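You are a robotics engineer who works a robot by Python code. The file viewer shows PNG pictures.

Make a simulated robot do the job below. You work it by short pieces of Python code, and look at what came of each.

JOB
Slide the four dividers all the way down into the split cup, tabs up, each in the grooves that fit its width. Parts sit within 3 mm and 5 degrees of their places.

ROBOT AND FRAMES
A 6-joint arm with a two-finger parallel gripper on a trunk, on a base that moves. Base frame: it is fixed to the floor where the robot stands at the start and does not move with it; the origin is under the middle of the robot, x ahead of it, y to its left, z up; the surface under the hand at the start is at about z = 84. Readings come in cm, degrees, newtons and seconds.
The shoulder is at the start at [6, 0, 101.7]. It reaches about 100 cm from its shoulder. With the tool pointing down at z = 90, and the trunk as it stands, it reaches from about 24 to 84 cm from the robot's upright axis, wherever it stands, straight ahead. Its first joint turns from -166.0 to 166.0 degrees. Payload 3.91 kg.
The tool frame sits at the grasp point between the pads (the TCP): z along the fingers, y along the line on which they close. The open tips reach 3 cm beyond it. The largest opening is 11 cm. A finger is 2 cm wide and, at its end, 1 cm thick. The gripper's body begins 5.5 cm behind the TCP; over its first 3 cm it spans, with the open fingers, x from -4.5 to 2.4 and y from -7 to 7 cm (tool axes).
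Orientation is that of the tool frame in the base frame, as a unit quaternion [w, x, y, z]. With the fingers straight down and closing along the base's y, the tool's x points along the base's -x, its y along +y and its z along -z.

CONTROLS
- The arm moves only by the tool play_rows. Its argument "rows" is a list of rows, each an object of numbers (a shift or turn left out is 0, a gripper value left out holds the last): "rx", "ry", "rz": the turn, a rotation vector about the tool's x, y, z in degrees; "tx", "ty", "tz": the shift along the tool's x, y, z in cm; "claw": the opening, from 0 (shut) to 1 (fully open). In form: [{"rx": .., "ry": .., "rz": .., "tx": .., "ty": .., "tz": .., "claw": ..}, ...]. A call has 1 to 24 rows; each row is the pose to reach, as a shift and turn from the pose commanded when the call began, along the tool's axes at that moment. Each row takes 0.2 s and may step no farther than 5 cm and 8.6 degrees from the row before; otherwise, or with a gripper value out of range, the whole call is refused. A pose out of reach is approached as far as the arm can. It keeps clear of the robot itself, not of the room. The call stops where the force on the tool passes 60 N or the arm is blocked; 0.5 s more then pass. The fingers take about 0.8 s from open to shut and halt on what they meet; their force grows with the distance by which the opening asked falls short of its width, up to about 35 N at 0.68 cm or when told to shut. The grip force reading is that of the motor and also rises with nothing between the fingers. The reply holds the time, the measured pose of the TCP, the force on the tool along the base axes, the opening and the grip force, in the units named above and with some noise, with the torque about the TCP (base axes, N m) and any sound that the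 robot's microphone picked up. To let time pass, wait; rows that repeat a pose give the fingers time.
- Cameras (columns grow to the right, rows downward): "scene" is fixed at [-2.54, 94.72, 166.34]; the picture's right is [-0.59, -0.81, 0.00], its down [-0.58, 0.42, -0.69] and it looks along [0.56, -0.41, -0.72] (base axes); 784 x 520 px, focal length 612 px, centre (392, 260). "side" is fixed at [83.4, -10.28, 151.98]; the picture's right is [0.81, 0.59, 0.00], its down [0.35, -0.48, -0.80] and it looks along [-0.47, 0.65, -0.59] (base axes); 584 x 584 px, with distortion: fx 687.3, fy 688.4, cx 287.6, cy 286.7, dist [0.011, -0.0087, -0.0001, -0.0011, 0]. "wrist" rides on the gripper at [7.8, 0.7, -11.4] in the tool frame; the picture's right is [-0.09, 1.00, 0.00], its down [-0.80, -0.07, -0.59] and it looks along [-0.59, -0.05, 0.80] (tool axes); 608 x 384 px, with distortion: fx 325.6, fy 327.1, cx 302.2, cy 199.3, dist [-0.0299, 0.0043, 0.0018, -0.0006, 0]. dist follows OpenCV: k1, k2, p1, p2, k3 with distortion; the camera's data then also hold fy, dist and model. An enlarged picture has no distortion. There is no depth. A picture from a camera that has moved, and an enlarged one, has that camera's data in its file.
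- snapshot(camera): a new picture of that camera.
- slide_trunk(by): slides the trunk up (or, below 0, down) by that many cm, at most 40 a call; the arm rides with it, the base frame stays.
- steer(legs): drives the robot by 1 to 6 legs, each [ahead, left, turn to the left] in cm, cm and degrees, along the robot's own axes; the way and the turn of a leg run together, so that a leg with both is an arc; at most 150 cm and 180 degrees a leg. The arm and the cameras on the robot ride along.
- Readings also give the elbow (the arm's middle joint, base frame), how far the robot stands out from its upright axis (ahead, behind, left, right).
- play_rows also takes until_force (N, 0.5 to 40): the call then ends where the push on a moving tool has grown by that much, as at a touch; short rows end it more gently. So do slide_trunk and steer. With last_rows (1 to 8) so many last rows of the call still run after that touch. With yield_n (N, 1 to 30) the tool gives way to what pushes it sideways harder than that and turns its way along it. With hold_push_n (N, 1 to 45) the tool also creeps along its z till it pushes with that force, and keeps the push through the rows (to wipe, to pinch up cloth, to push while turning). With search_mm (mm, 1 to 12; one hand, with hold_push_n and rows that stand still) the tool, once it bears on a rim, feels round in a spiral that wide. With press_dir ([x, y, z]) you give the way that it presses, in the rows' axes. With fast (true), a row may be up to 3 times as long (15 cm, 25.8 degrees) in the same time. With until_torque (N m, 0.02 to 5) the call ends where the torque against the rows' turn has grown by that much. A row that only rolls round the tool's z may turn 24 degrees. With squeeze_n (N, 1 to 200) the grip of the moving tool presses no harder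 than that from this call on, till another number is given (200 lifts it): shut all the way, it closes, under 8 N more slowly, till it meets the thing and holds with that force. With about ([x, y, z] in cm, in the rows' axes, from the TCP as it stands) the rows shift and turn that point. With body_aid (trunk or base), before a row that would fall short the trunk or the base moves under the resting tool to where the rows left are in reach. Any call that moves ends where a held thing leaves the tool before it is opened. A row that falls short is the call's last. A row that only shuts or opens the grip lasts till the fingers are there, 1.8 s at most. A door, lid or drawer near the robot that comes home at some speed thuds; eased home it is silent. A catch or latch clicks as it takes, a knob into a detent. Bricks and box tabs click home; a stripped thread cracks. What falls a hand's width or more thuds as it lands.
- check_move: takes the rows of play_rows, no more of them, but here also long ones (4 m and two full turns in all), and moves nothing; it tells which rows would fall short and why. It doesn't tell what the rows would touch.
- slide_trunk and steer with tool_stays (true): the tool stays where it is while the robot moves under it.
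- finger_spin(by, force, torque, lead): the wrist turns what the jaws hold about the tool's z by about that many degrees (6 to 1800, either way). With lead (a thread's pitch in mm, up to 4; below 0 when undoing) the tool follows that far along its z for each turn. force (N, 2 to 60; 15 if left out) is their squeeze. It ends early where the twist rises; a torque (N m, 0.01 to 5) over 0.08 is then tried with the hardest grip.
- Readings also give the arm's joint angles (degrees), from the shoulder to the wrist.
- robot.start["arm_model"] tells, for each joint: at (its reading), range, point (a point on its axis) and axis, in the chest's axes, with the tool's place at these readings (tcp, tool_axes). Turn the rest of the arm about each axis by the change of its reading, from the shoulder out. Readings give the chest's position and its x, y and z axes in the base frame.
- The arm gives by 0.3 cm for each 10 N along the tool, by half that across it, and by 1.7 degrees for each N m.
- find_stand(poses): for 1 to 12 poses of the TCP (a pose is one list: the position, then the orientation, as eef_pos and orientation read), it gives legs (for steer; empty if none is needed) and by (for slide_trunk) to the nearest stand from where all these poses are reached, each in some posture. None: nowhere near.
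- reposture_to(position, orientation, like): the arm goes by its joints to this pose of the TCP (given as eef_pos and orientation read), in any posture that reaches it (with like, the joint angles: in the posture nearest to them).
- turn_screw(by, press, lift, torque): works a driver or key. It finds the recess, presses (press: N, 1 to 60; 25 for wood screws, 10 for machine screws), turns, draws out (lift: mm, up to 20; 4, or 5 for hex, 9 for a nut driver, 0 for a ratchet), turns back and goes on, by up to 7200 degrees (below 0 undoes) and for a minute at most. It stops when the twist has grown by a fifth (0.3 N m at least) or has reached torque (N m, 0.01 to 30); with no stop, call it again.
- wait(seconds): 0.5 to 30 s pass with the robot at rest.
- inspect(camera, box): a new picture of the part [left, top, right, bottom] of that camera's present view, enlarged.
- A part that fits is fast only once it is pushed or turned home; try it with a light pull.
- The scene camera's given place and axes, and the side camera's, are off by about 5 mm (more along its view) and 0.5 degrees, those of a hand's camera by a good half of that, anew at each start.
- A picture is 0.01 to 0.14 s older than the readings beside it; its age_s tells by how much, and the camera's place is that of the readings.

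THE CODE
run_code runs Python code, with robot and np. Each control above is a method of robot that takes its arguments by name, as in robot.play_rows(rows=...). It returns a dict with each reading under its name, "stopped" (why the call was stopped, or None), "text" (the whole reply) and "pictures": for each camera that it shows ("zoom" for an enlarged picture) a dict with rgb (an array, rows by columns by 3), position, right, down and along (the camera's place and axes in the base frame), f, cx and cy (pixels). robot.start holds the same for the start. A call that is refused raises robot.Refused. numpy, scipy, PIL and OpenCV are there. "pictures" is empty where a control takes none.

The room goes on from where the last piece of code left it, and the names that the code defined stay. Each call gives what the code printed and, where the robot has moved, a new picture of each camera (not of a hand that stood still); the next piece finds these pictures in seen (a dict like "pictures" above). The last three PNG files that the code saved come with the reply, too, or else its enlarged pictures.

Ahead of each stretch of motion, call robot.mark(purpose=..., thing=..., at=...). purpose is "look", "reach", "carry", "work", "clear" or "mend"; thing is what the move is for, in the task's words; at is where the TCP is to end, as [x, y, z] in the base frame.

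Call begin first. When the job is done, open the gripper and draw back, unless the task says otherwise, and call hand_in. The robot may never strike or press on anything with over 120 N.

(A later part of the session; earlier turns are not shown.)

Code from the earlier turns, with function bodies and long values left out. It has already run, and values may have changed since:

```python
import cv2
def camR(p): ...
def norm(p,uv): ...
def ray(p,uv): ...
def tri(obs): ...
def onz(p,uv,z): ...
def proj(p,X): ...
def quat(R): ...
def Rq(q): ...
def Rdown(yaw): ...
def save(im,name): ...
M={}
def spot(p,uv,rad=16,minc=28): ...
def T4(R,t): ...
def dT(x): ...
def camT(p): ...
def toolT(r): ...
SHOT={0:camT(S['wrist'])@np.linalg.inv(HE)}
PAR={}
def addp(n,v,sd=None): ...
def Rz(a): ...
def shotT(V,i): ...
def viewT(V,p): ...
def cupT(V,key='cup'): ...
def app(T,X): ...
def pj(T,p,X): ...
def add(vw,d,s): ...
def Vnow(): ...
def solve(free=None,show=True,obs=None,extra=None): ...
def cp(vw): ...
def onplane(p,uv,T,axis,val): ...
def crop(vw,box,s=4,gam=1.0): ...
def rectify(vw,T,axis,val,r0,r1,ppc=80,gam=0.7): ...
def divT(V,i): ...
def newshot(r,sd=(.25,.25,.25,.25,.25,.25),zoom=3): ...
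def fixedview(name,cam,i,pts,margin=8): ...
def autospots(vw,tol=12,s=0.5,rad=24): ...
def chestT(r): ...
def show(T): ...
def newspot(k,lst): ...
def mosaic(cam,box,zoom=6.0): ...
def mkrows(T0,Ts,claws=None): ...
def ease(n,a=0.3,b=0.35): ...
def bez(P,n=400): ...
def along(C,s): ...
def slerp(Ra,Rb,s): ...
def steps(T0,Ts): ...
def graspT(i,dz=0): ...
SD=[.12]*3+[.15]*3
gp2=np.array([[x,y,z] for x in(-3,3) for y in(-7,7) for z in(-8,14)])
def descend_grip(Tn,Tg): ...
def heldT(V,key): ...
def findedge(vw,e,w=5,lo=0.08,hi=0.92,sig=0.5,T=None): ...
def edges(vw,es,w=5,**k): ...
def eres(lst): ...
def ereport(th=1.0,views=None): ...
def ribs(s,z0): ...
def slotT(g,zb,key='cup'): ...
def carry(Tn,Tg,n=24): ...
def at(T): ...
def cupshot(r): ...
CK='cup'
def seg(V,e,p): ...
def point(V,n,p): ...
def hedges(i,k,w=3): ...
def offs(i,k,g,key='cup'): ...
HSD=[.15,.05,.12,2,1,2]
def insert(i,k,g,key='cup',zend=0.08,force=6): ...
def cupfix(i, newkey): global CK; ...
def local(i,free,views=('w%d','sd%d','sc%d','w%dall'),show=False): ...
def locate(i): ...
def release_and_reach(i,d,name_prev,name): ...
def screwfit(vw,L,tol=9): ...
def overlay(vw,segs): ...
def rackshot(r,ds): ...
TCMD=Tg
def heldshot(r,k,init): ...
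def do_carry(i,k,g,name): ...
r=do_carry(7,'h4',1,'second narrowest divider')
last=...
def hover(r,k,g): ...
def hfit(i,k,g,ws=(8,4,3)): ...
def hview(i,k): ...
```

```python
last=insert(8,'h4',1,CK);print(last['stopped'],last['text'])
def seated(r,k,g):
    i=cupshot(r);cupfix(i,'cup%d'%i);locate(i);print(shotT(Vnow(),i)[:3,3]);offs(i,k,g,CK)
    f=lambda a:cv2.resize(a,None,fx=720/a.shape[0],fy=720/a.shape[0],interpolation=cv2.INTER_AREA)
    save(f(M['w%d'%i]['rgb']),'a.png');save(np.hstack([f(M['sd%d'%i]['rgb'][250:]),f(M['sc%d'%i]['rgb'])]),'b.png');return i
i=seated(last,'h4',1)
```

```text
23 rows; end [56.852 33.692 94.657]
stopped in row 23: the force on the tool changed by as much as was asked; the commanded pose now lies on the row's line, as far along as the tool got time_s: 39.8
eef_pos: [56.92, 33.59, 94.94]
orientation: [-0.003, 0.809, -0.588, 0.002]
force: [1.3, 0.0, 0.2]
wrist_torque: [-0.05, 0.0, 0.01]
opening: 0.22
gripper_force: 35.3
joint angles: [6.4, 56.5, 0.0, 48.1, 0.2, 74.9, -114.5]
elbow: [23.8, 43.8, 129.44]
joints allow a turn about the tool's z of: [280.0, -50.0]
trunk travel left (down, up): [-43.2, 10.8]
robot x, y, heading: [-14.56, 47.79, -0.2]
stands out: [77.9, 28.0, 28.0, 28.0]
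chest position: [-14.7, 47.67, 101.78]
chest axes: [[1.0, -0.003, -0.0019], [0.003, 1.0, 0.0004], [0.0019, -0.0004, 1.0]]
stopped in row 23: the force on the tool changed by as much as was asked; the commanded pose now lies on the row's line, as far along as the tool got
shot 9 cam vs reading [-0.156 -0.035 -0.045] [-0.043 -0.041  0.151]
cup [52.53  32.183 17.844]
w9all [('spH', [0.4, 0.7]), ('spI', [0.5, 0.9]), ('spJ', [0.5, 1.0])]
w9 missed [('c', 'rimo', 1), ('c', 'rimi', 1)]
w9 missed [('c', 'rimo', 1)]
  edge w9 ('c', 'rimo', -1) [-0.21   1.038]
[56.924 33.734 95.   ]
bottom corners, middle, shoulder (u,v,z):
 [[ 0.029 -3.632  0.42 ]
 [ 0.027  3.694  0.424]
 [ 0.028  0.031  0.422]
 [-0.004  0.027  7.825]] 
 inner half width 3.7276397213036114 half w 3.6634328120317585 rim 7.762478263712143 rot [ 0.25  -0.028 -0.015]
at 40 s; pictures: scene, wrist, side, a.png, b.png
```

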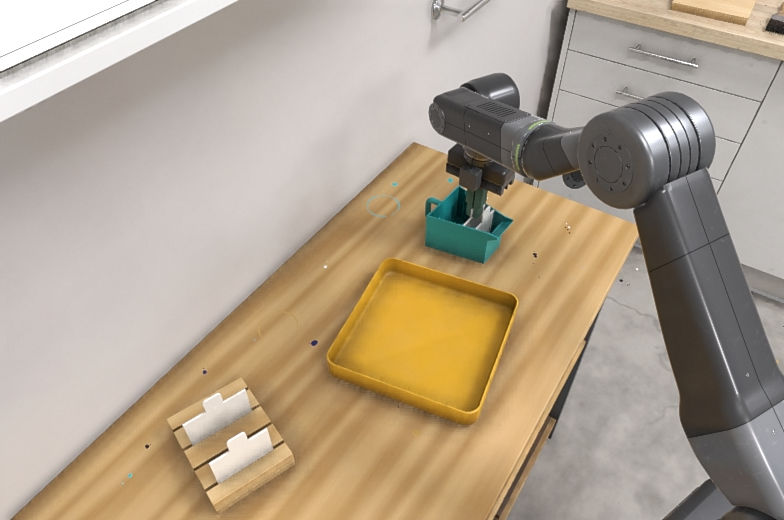

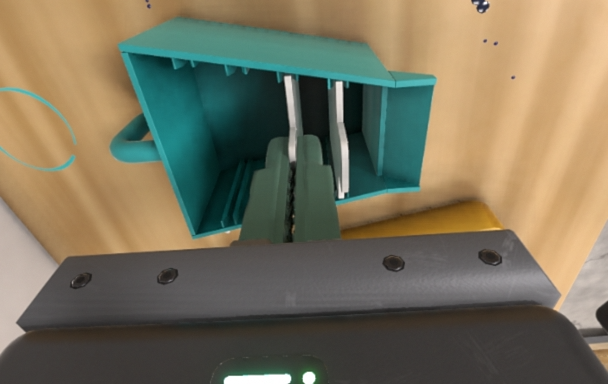

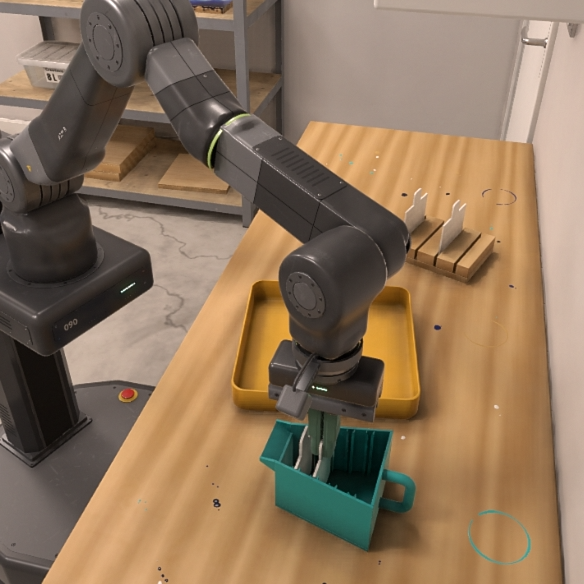

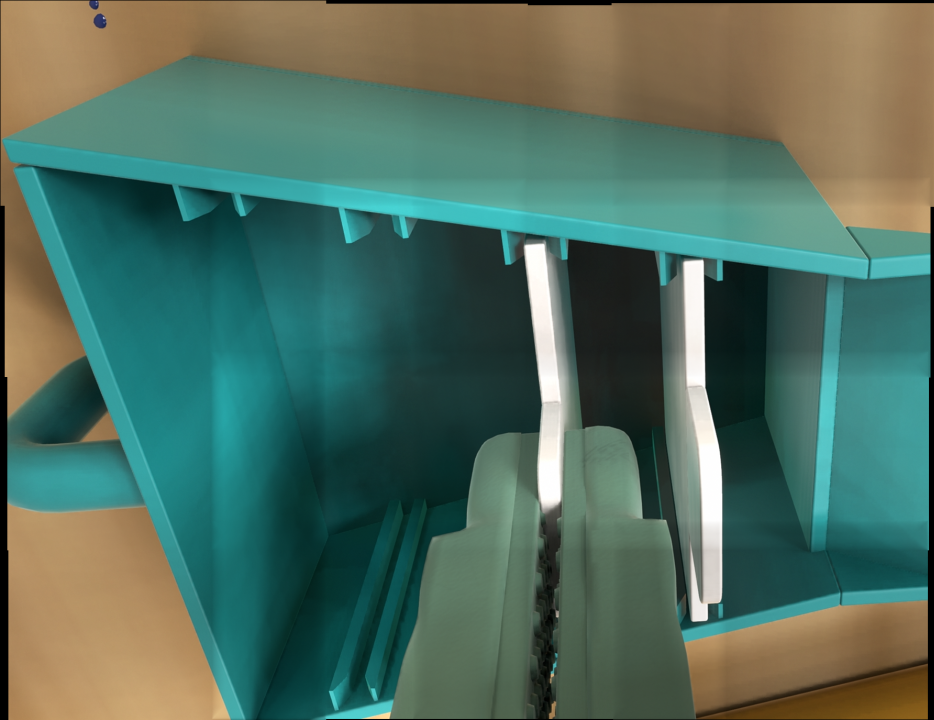

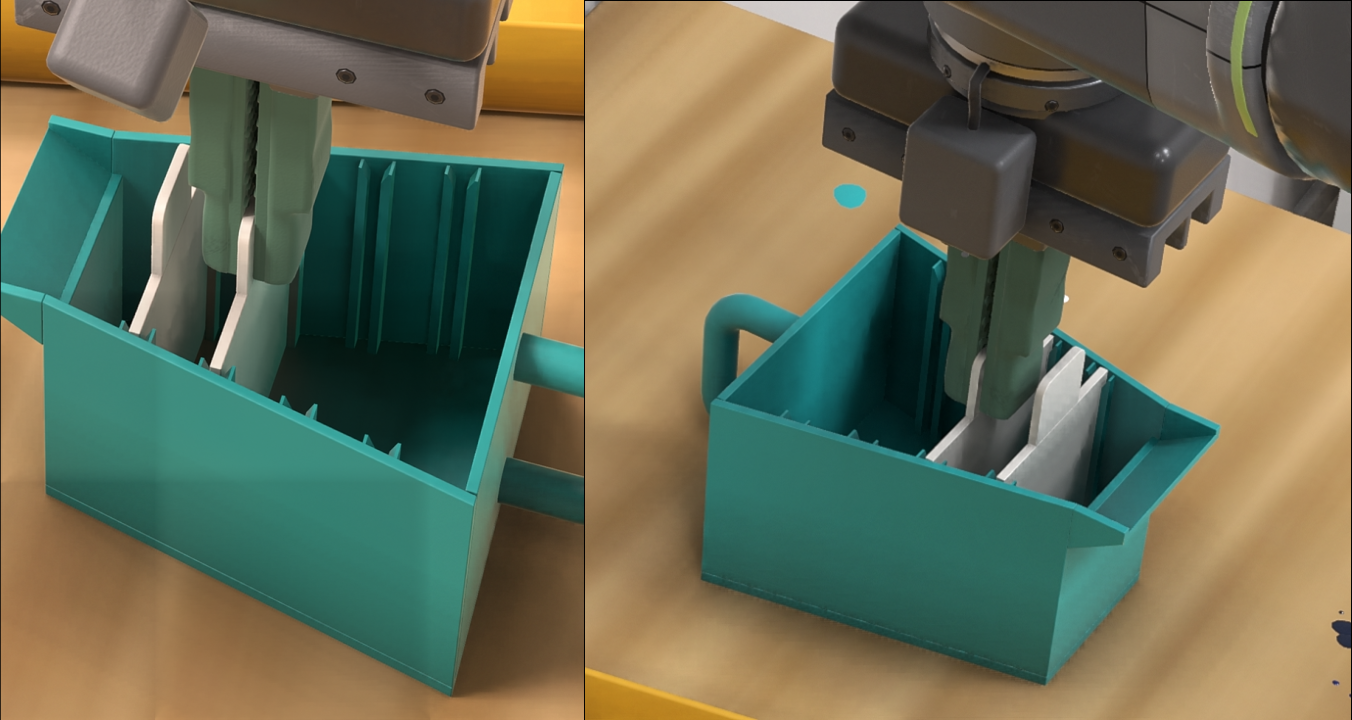

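```python
def release_and_reach(i,d,name_prev,name,dz=0.0):
    V=Vnow();Tn=shotT(V,i).copy();Tn[2,3]-=dz
    robot.mark(purpose='clear',thing=name_prev,at=at(Tn))
    r=robot.play_rows(rows=[dict(claw=1.3/11)]);print('opening',r['opening'],r['force'],r['stopped'])
    if r['opening']<1.0 or r['stopped']: return r
    Tg=graspT(d,3.4);p0,p1=Tn[:3,3],Tg[:3,3];pa=p0+[0,0,3.0]
    C=np.r_[bez([p0,pa],20)[:-1],bez([pa,np.r_[p0[:2],102.],np.r_[p0[:2]*.85+p1[:2]*.15,102.5],np.r_[p1[:2],103.],p1])]
    s=ease(22,0.4,0.4);q=np.clip((s-0.12)/0.75,0,1);q=q*q*(3-2*q)
    Ts=[T4(R,p) for R,p in zip(slerp(Tn[:3,:3],Tg[:3,:3],q),along(C,s))]
    rows=mkrows(Tn,Ts,np.where(s>0.3,2.0,1.3)/11);c=robot.check_move(rows=rows)['text'];print(c)
    assert 'every row' in c
    robot.mark(purpose='reach',thing=name,at=at(graspT(d)))
    r=robot.play_rows(rows=rows);print(r['text'],Tg[:3,3]);return r
def rackshot(r,ds):
    i=newshot(r,SD);M['w%d'%i]=mosaic('wrist',[200,5,390,200]);M['w%d'%i]['shot']=i
    fixedview('sd%d'%i,'side',i,app(SHOT[i],gp2))
    autospots('w%dall'%i,20,0.9,36);local(i,['shot%d'%i]);autospots('w%dall'%i,4,0.9,36)
    screwfit('sd%d'%i,[('screw',1,k) for k in(1,2,-2,-1)]);local(i,['shot%d'%i])
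    V=Vnow();print('grasp in tool frame',show(np.linalg.inv(shotT(V,i))@graspT(ds[0])),shotT(V,i)[:3,3])
    save(overlay('w%d'%i,[point(V,('div',d,a,b),None) for d in ds for a in(1,-1) for b in(1,-1)]),'a.png')
    return i
last=release_and_reach(9,1,'second narrowest divider','second widest divider')
i=rackshot(last,[1,3])
```

```text
opening 1.29 [-0.1, 0.2, -0.4] None
every row is in reach
time_s: 46.0
eef_pos: [39.84, 89.01, 99.09]
orientation: [0.002, 0.712, -0.702, -0.001]
force: [0.2, -0.2, 0.7]
wrist_torque: [-0.02, -0.01, 0.03]
opening: 1.98
gripper_force: 0.0
joint angles: [-46.2, 50.0, 0.0, 53.8, 0.1, 76.3, -44.7]
elbow: [11.9, 68.94, 132.99]
joints allow a turn about the tool's z of: [210.0, -120.0]
trunk travel left (down, up): [-43.2, 10.8]
robot x, y, heading: [-14.56, 47.79, -0.2]
stands out: [60.4, 28.0, 51.2, 28.0]
chest position: [-14.7, 47.78, 101.91]
chest axes: [[1.0, -0.003, -0.0012], [0.003, 1.0, -0.0016], [0.0012, 0.0016, 1.0]] [39.897 89.162 99.206]
shot 10 cam vs reading [-0.087 -0.088  0.089] [ 0.045 -0.148  0.066]
w10all [('spE', [6.9, 2.5]), ('spE2', [7.1, 2.6]), ('spF', [3.4, 0.9]), ('spV', [0.4, 1.6]), ('spY3', [-0.8, 4.1])]
w10all [('spE', [0.1, -0.0]), ('spE2', [0.1, 0.0]), ('spF', [-0.0, 0.1]), ('spV', [-0.1, -0.6]), ('spY3', [0.1, 0.5])]
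sd10 screws [[2.1, -1.7], [1.9, -1.5], [1.4, -1.7], [1.2, -1.4]]
grasp in tool frame [-0.132  0.079  3.306  0.201 -0.107  0.007] [39.989 89.037 99.112]
at 46 s; pictures: scene, wrist, side, a.png
```

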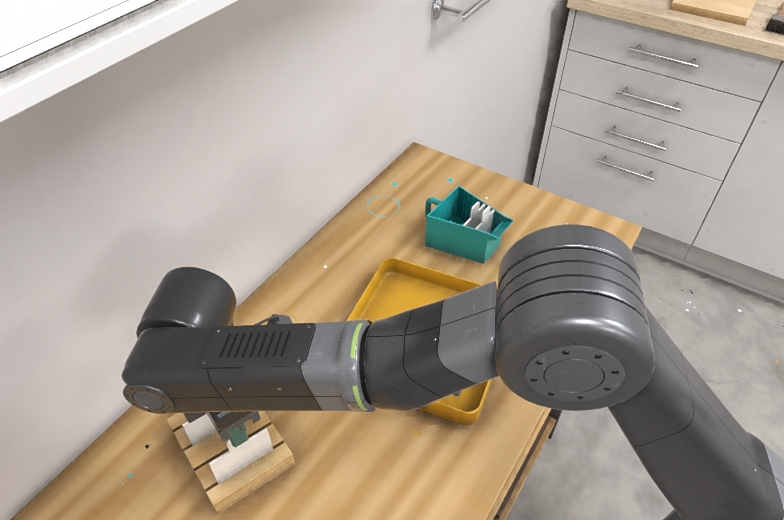

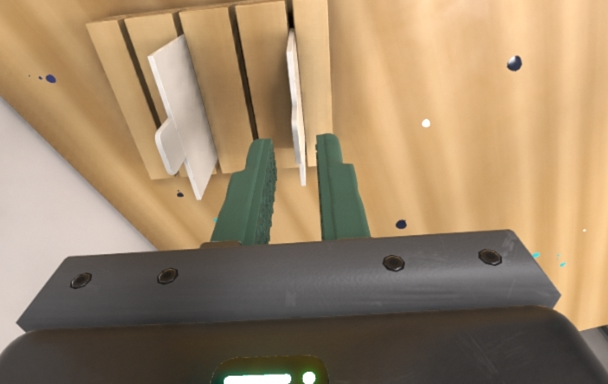

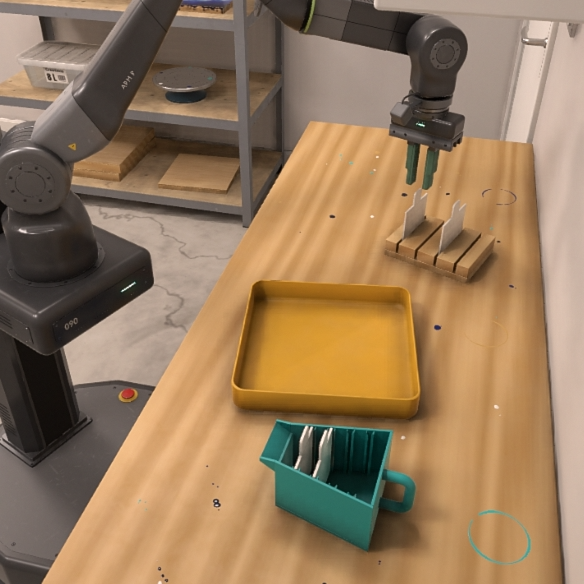

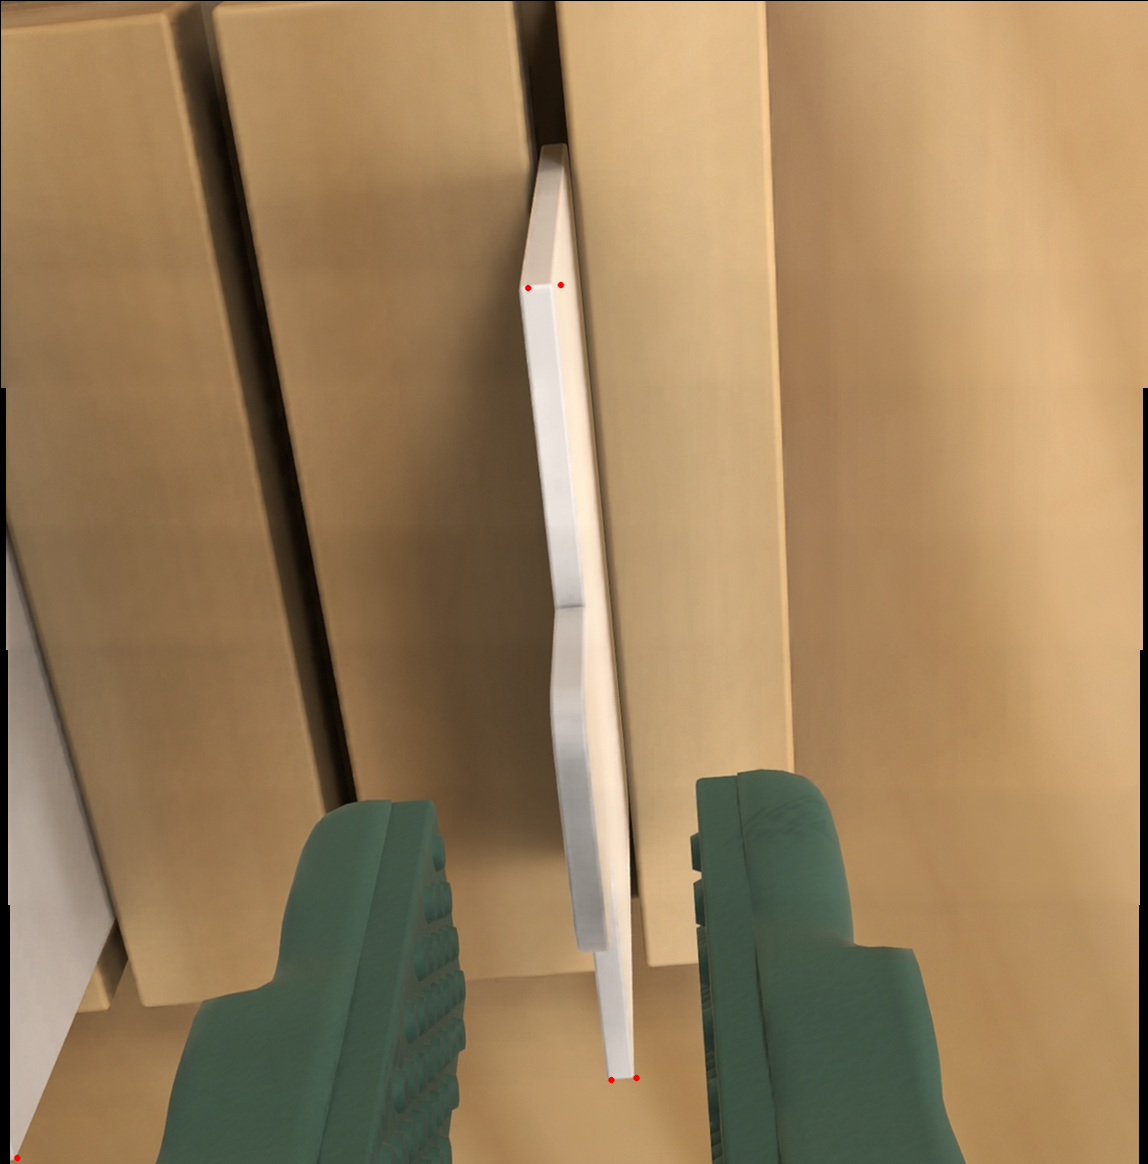

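```python
for d in('d1','d3'): PAR[d][0][:3]+=[0.05,0,0.31]
V=Vnow();Tn=shotT(V,10);Tg=graspT(1);print(show(np.linalg.inv(Tn)@Tg))
last=descend_grip(Tn,Tg);print(last['text']);TCMD=Tg
i=heldshot(last,'h1',[0]*6)
```

```text
[-0.132  0.029  3.306  0.201 -0.107 -0.303]
time_s: 47.9
eef_pos: [39.69, 89.08, 95.83]
orientation: [0.002, 0.714, -0.701, 0.0]
force: [0.3, -0.1, -0.1]
wrist_torque: [0.04, -0.06, -0.02]
opening: 0.15
gripper_force: 34.9
joint angles: [-46.4, 51.8, 0.0, 56.0, 0.1, 72.3, -44.9]
elbow: [12.12, 69.74, 132.27]
joints allow a turn about the tool's z of: [210.0, -120.0]
trunk travel left (down, up): [-43.2, 10.8]
robot x, y, heading: [-14.56, 47.79, -0.2]
stands out: [60.3, 28.0, 51.5, 28.0]
chest position: [-14.69, 47.79, 101.91]
chest axes: [[1.0, -0.003, -0.0012], [0.003, 1.0, -0.0016], [0.0012, 0.0016, 1.0]]
shot 11 cam vs reading [-0.116 -0.168  0.011] [-0.028 -0.217  0.003]
w11all [('spE', [4.6, 1.4]), ('spE2', [4.8, 1.4]), ('spF', [2.0, 0.4]), ('spG', [1.5, 0.4]), ('spV', [0.1, 1.1]), ('spY3', [-0.8, 2.5])]
sd11 screws [[1.0, -1.7], [0.9, -1.7], [0.7, -2.1], [0.4, -1.9]]
[39.883 89.161 95.879] vs commanded [-0.001  0.064 -0.073 -0.174  0.055  0.003]
at 48 s; pictures: scene, wrist, side, a.png
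```

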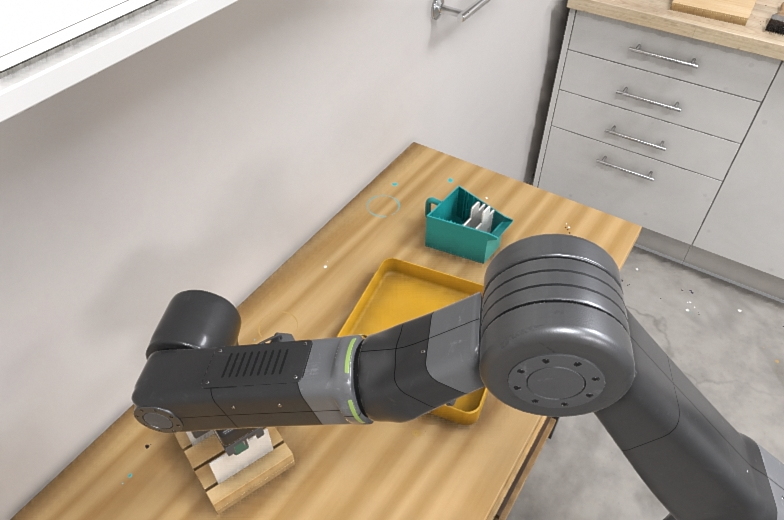

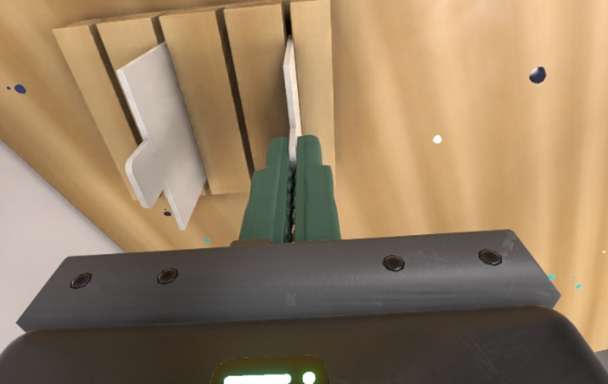

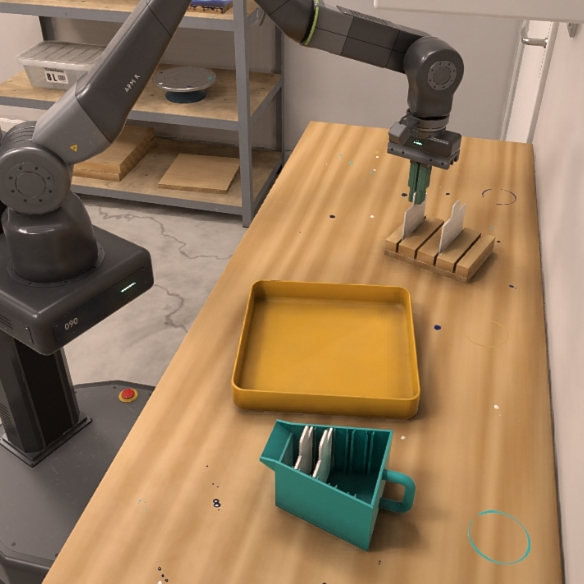

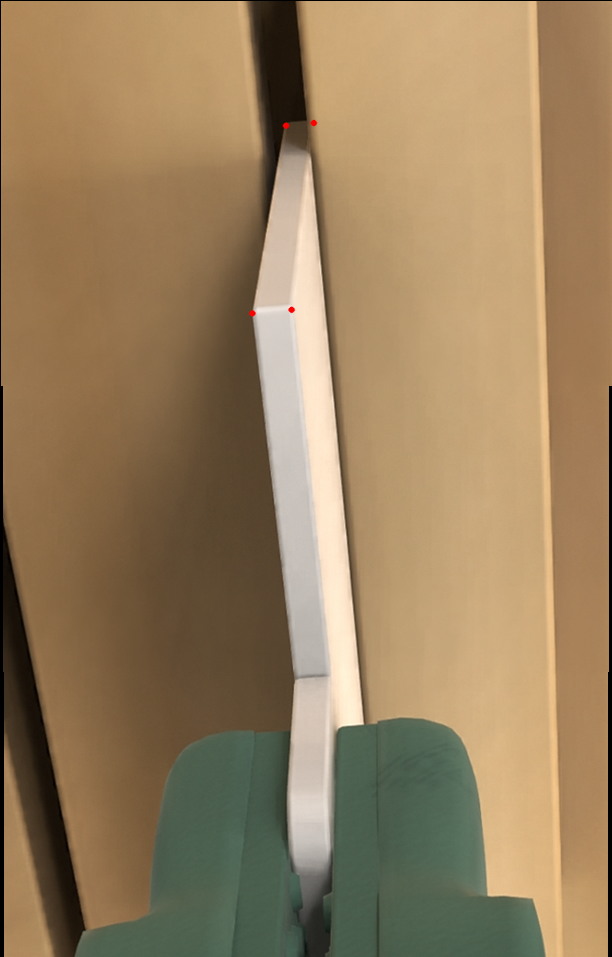

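```python
r=do_carry(11,'h1',2,'second widest divider')
if r:
    last=r;i=hover(last,'h1',2)
```

```text
every row is in reach 3.8028923269766275
[[ 6.633  9.873 10.802]
 [ 6.707  6.909 10.549]
 [ 6.769  4.377 10.246]
 [ 6.819  2.35   9.893]
 [ 6.855  0.898  9.484]
 [ 6.874  0.111  9.018]
 [ 6.877 -0.006  8.738]]
time_s: 53.8
eef_pos: [59.1, 34.32, 103.37]
orientation: [0.0, 0.808, -0.588, 0.001]
force: [-0.3, -0.2, -0.7]
wrist_torque: [0.04, -0.02, 0.02]
opening: 0.15
gripper_force: 35.0
joint angles: [5.5, 55.8, 0.0, 35.7, 0.0, 88.2, -113.6]
elbow: [23.67, 44.55, 130.12]
joints allow a turn about the tool's z of: [280.0, -50.0]
trunk travel left (down, up): [-43.2, 10.8]
robot x, y, heading: [-14.56, 47.79, -0.2]
stands out: [80.0, 28.0, 28.0, 28.0]
chest position: [-14.62, 47.78, 101.71]
chest axes: [[1.0, -0.003, -0.002], [0.003, 1.0, 0.0003], [0.002, -0.0003, 1.0]] [ 59.076  34.294 103.4  ]
shot 12 cam vs reading [-0.111  0.021 -0.073] [ 0.109 -0.151  0.136]
cup [52.527 32.179 17.858]
w12all [('spA', [-1.8, -0.1]), ('spB', [-1.8, -0.1]), ('spH', [1.1, 0.2]), ('spI', [1.1, -0.0]), ('spJ', [1.2, -0.0])]
  edge w12 ('c', 'rimo', -1) [1.108 0.8  ]
  edge w12 ('c', 'rimo', -1) [1.179 0.848]
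h1 [ 0.021 -0.005  0.05  -0.128  0.025  0.061]
bottom corners, middle, shoulder (u,v,z):
 [[ 0.033 -3.978  8.673]
 [ 0.034  4.314  8.671]
 [ 0.034  0.168  8.672]
 [ 0.02   0.17  16.074]] 
 inner half width 4.210360100546773 half w 4.146112589574333 rim 7.762478263712143 rot [0.108 0.017 0.012]
at 54 s; pictures: scene, wrist, side, a.png
```

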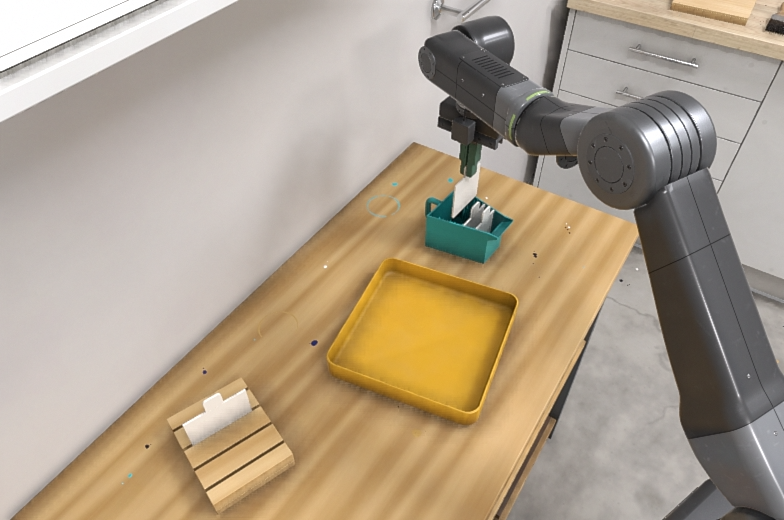

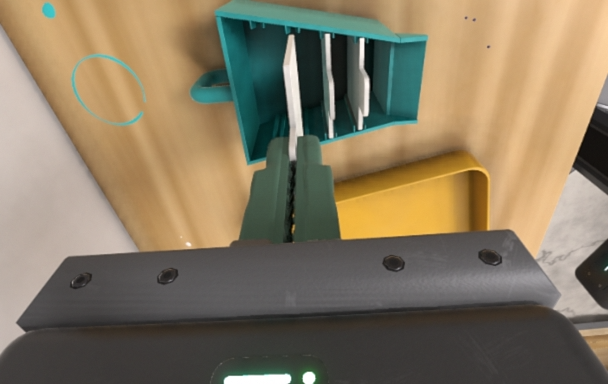

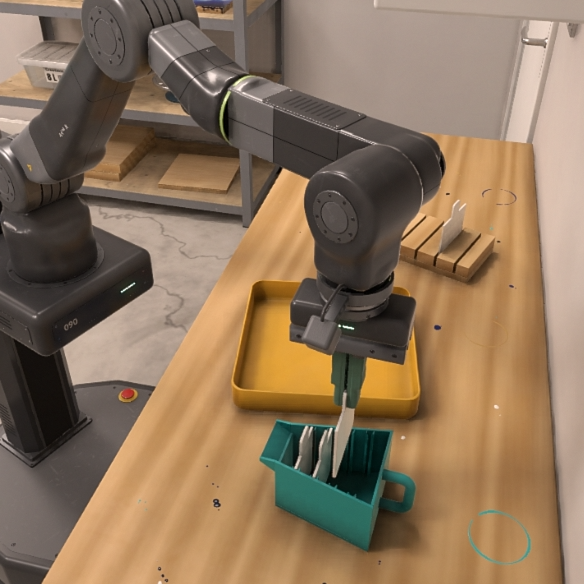

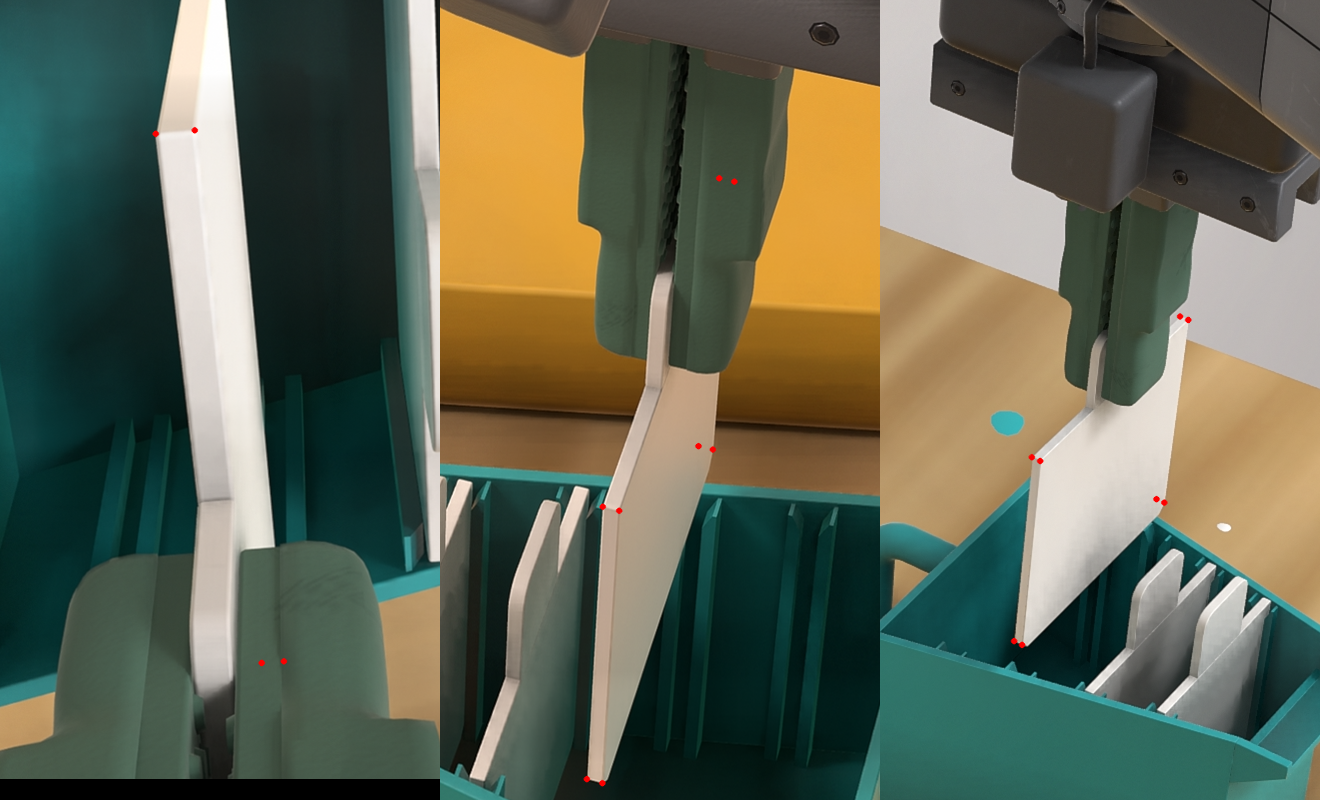

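```python
last=insert(12,'h1',2,CK,zend=0.12);print(last['stopped'],last['text'])
i=seated(last,'h1',2)
```

```text
23 rows; end [59.055 34.301 94.834]
None time_s: 58.9
eef_pos: [58.96, 34.14, 95.03]
orientation: [-0.001, 0.808, -0.588, 0.001]
force: [0.1, 0.5, 3.8]
wrist_torque: [0.0, -0.03, -0.01]
opening: 0.15
gripper_force: 35.5
joint angles: [5.7, 59.4, 0.0, 42.4, 0.0, 77.9, -113.8]
elbow: [25.56, 44.13, 127.7]
joints allow a turn about the tool's z of: [280.0, -50.0]
trunk travel left (down, up): [-43.2, 10.8]
robot x, y, heading: [-14.56, 47.79, -0.2]
stands out: [80.0, 28.0, 28.0, 28.0]
chest position: [-14.66, 47.78, 101.72]
chest axes: [[1.0, -0.0029, -0.0016], [0.0029, 1.0, 0.0002], [0.0016, -0.0002, 1.0]]
shot 13 cam vs reading [ 0.068 -0.207  0.026] [ 0.008 -0.093  0.096]
cup [52.454 32.124 17.874]
w13all [('spH', [-6.0, -4.9]), ('spI', [-6.3, -5.3]), ('spJ', [-6.3, -5.3])]
w13 missed [('c', 'rimi', -1), ('c', 'vh', -1)]
  edge w13 ('c', 'rimo', -1) [-1.141  1.285]
[59.003 34.233 95.069]
bottom corners, middle, shoulder (u,v,z):
 [[ 0.027 -4.174  0.357]
 [ 0.029  4.118  0.353]
 [ 0.028 -0.028  0.355]
 [ 0.02  -0.024  7.757]] 
 inner half width 4.210360100546773 half w 4.146112589574333 rim 7.762478263712143 rot [0.064 0.029 0.016]
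at 59 s; pictures: scene, wrist, side, a.png, b.png
```

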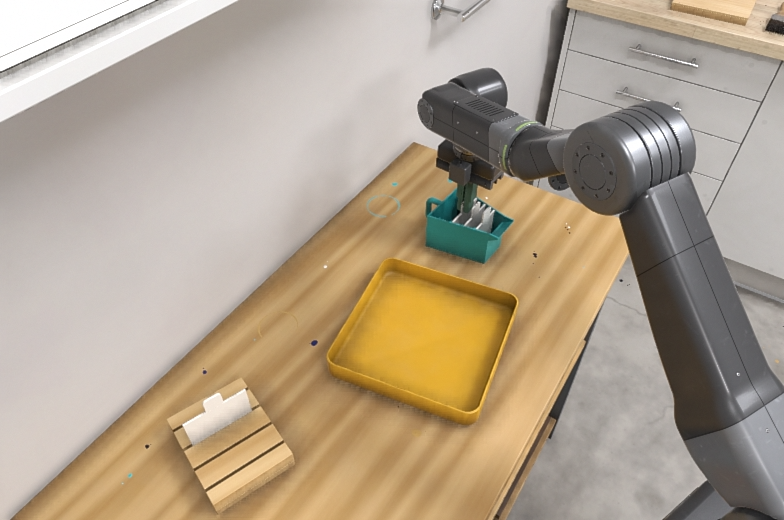

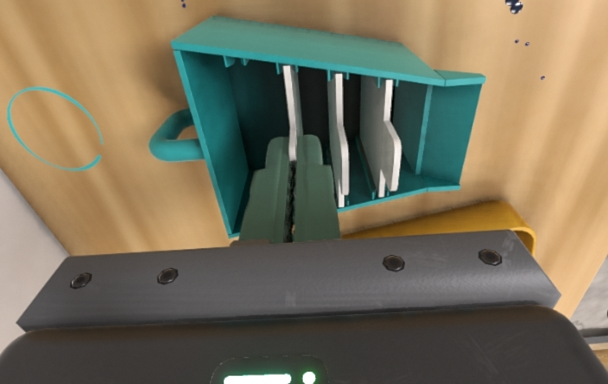

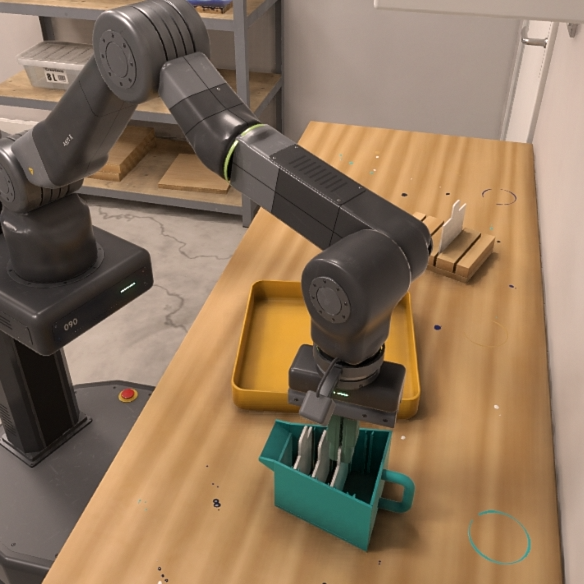

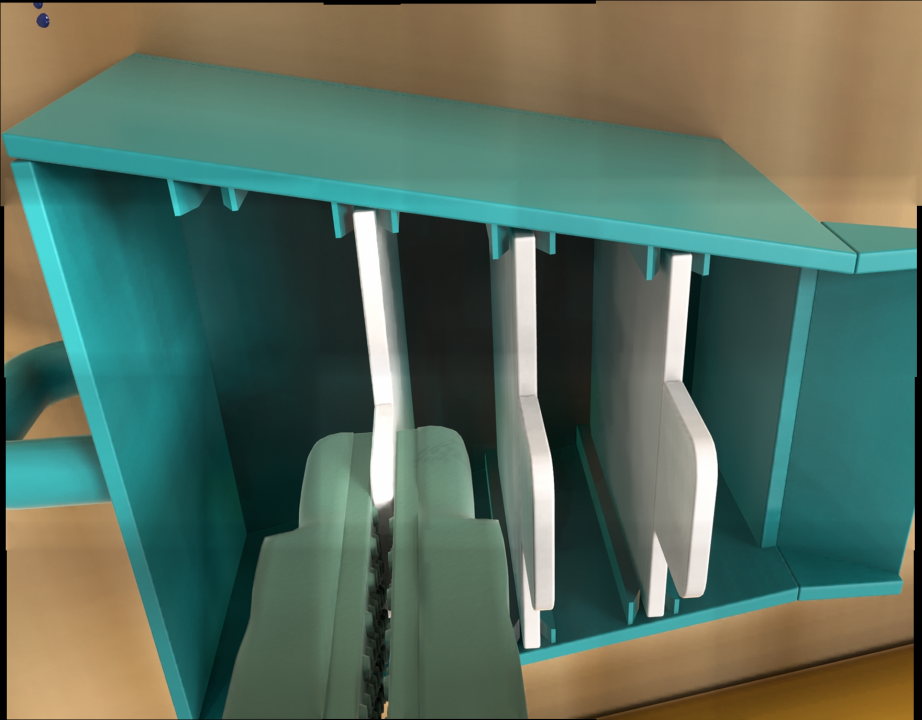

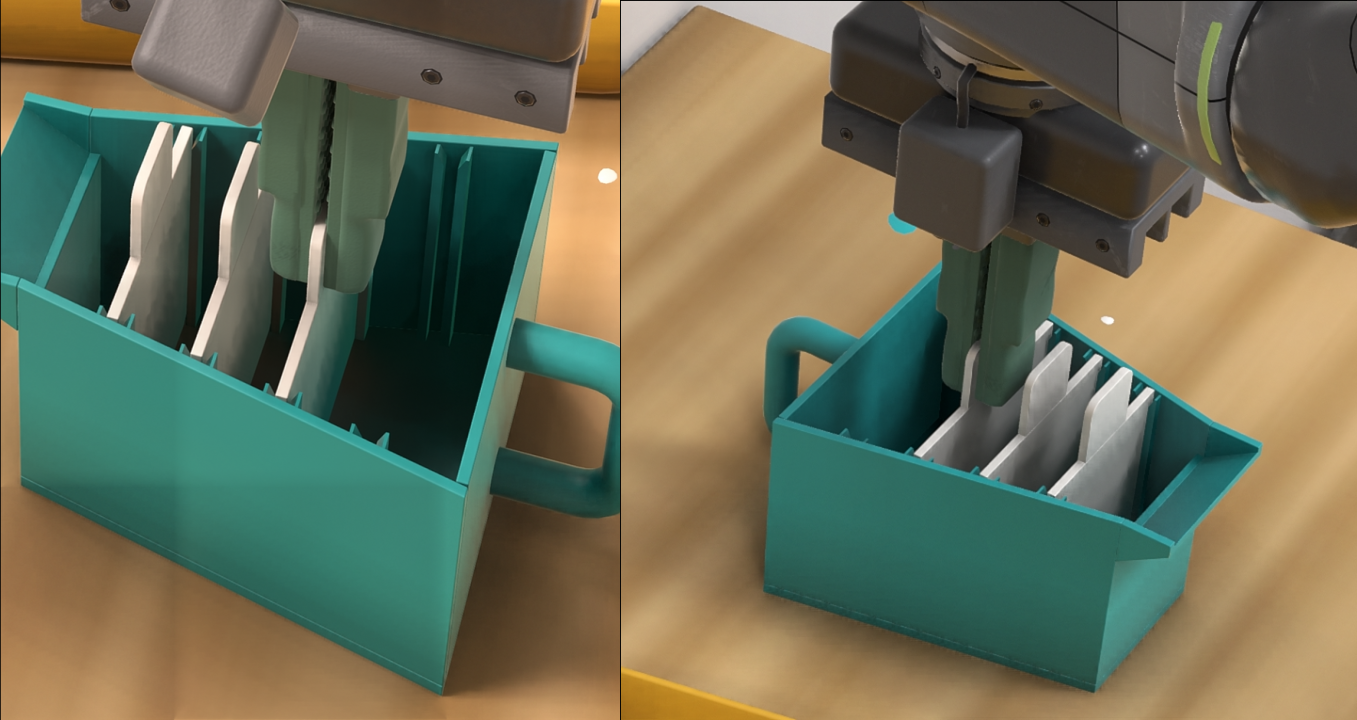

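```python
last=release_and_reach(13,3,'second widest divider','widest divider',dz=0.23)
i=rackshot(last,[3])
```

```text
opening 1.28 [-0.2, 0.4, -0.3] None
every row is in reach
time_s: 65.5
eef_pos: [47.18, 89.15, 99.09]
orientation: [0.004, 0.714, -0.7, 0.001]
force: [0.7, 0.1, -1.1]
wrist_torque: [0.01, -0.02, 0.05]
opening: 1.99
gripper_force: 0.1
joint angles: [-42.0, 58.4, 0.0, 37.5, 0.0, 84.3, -49.3]
elbow: [16.25, 70.47, 128.61]
joints allow a turn about the tool's z of: [220.0, -120.0]
trunk travel left (down, up): [-43.2, 10.8]
robot x, y, heading: [-14.56, 47.79, -0.2]
stands out: [67.6, 28.0, 51.5, 28.0]
chest position: [-14.67, 47.69, 101.68]
chest axes: [[1.0, -0.003, -0.0014], [0.0029, 1.0, -0.0016], [0.0014, 0.0016, 1.0]] [47.146 89.26  99.206]
shot 14 cam vs reading [-0.115 -0.022 -0.144] [ 0.083 -0.345  0.075]
w14all [('spE', [2.0, 4.7]), ('spE2', [2.0, 4.7]), ('spG', [1.3, 3.5]), ('spG2', [1.4, 3.5]), ('spV', [0.7, 3.9]), ('spY', [0.5, 2.6])]
w14all [('spE', [-0.0, -0.0]), ('spE2', [-0.0, -0.0]), ('spG', [0.0, 0.1]), ('spG2', [0.2, 0.2]), ('spV', [-0.0, -0.0]), ('spY', [-0.1, -0.1])]
sd14 screws [[1.1, -0.3], [0.9, -0.6], [0.6, -0.8], [0.2, -0.5]]
grasp in tool frame [-0.086  0.088  3.39   0.217 -0.158 -0.034] [47.249 89.185 99.196]
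at 66 s; pictures: scene, wrist, side, a.png
```

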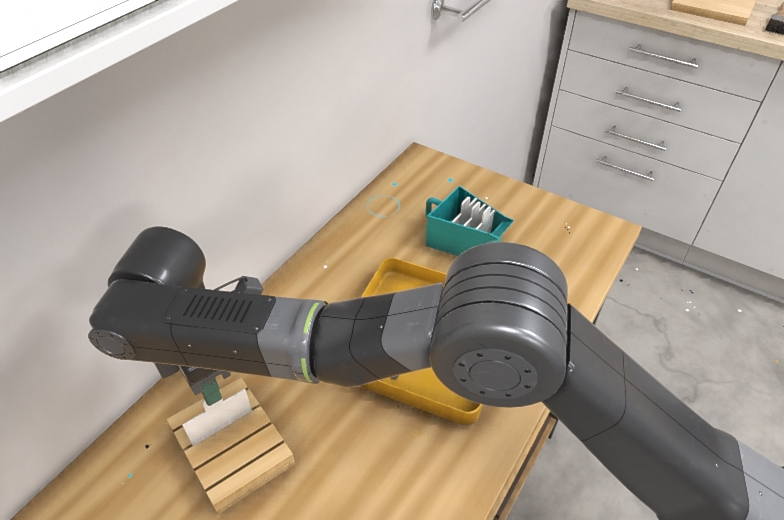

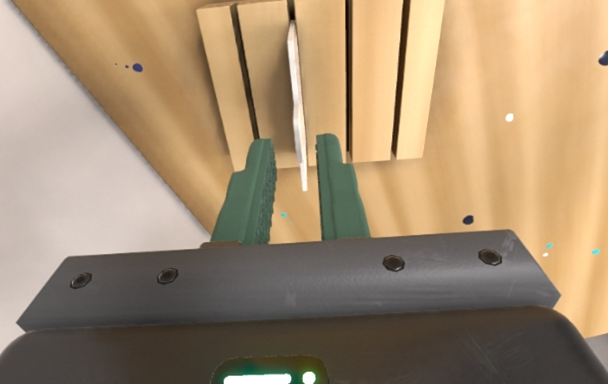

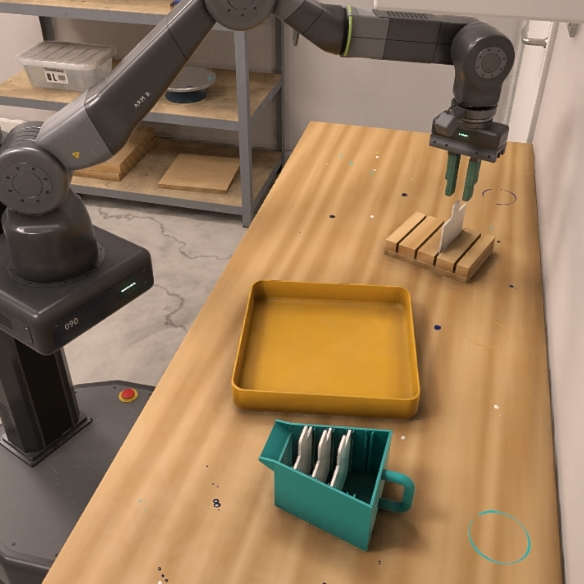

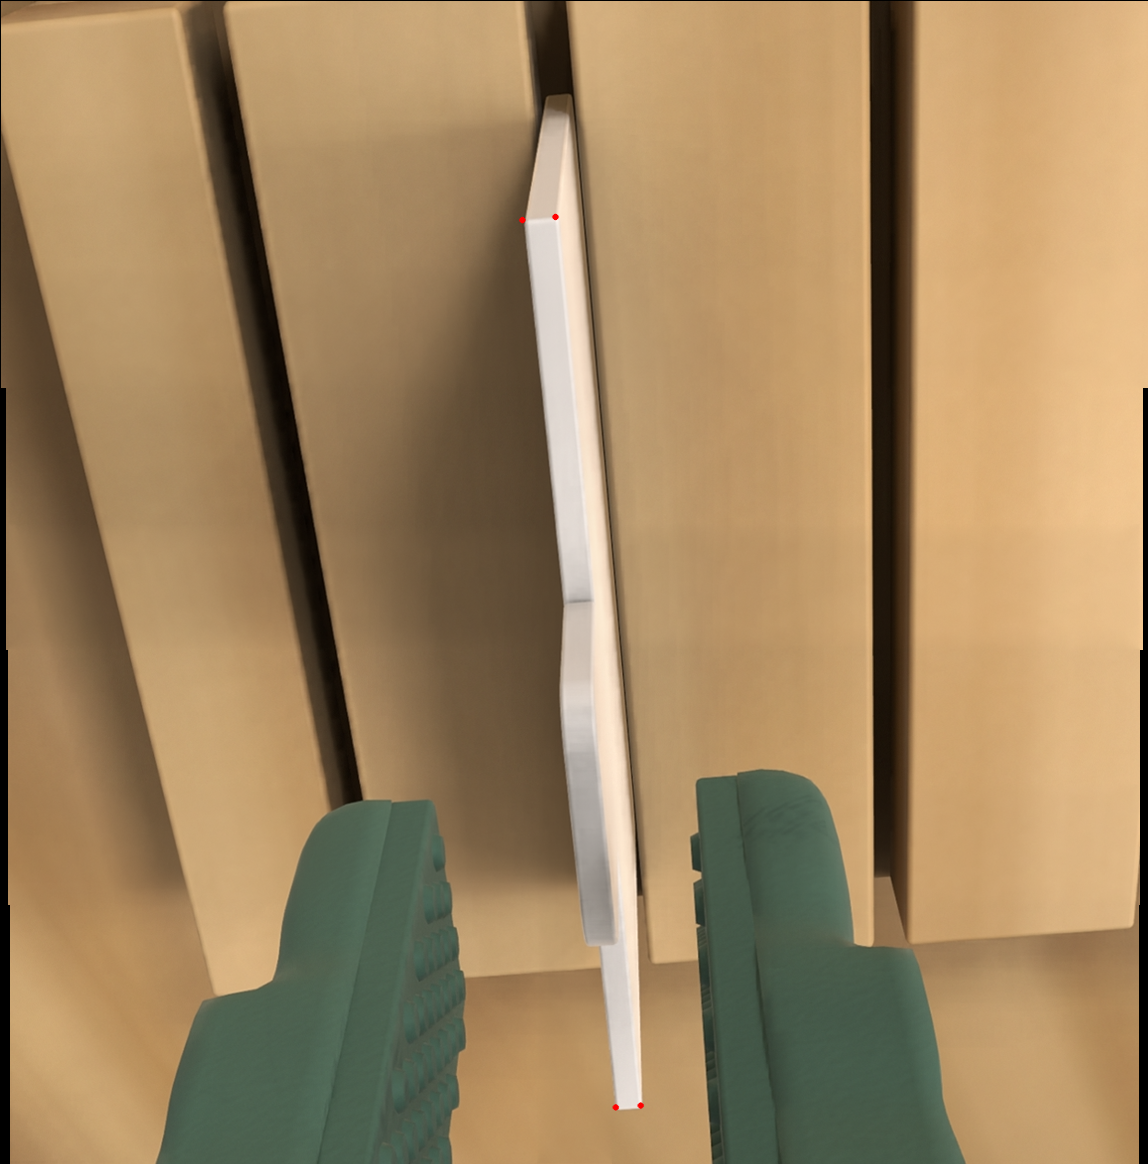

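```python
V=Vnow();Tn=shotT(V,14);Tg=graspT(3)
last=descend_grip(Tn,Tg);print(last['text']);TCMD=Tg
i=heldshot(last,'h3',[0]*6)
```

```text
time_s: 67.3
eef_pos: [47.17, 89.33, 95.64]
orientation: [0.001, 0.714, -0.701, 0.0]
force: [0.2, 0.6, -0.1]
wrist_torque: [0.03, -0.02, 0.0]
opening: 0.17
gripper_force: 35.1
joint angles: [-42.1, 59.8, 0.0, 40.4, 0.1, 79.8, -49.2]
elbow: [16.97, 70.6, 127.73]
joints allow a turn about the tool's z of: [220.0, -120.0]
trunk travel left (down, up): [-43.2, 10.8]
robot x, y, heading: [-14.56, 47.79, -0.2]
stands out: [67.5, 28.0, 51.7, 28.0]
chest position: [-14.67, 47.7, 101.68]
chest axes: [[1.0, -0.003, -0.0015], [0.003, 1.0, -0.0017], [0.0015, 0.0017, 1.0]]
shot 15 cam vs reading [-0.081  0.081 -0.105] [-0.007 -0.246  0.088]
w15all [('spE', [3.5, 4.2]), ('spE2', [3.6, 4.2]), ('spF', [-3.3, -10.5]), ('spV', [-2.1, 5.3])]
sd15 screws [[0.0, 0.9], [0.1, 0.6], [0.0, 0.3], [-0.2, 0.6]]
[47.114 89.297 95.782] vs commanded [-0.038  0.032  0.024 -0.114 -0.142  0.004]
at 67 s; pictures: scene, wrist, side, a.png
```

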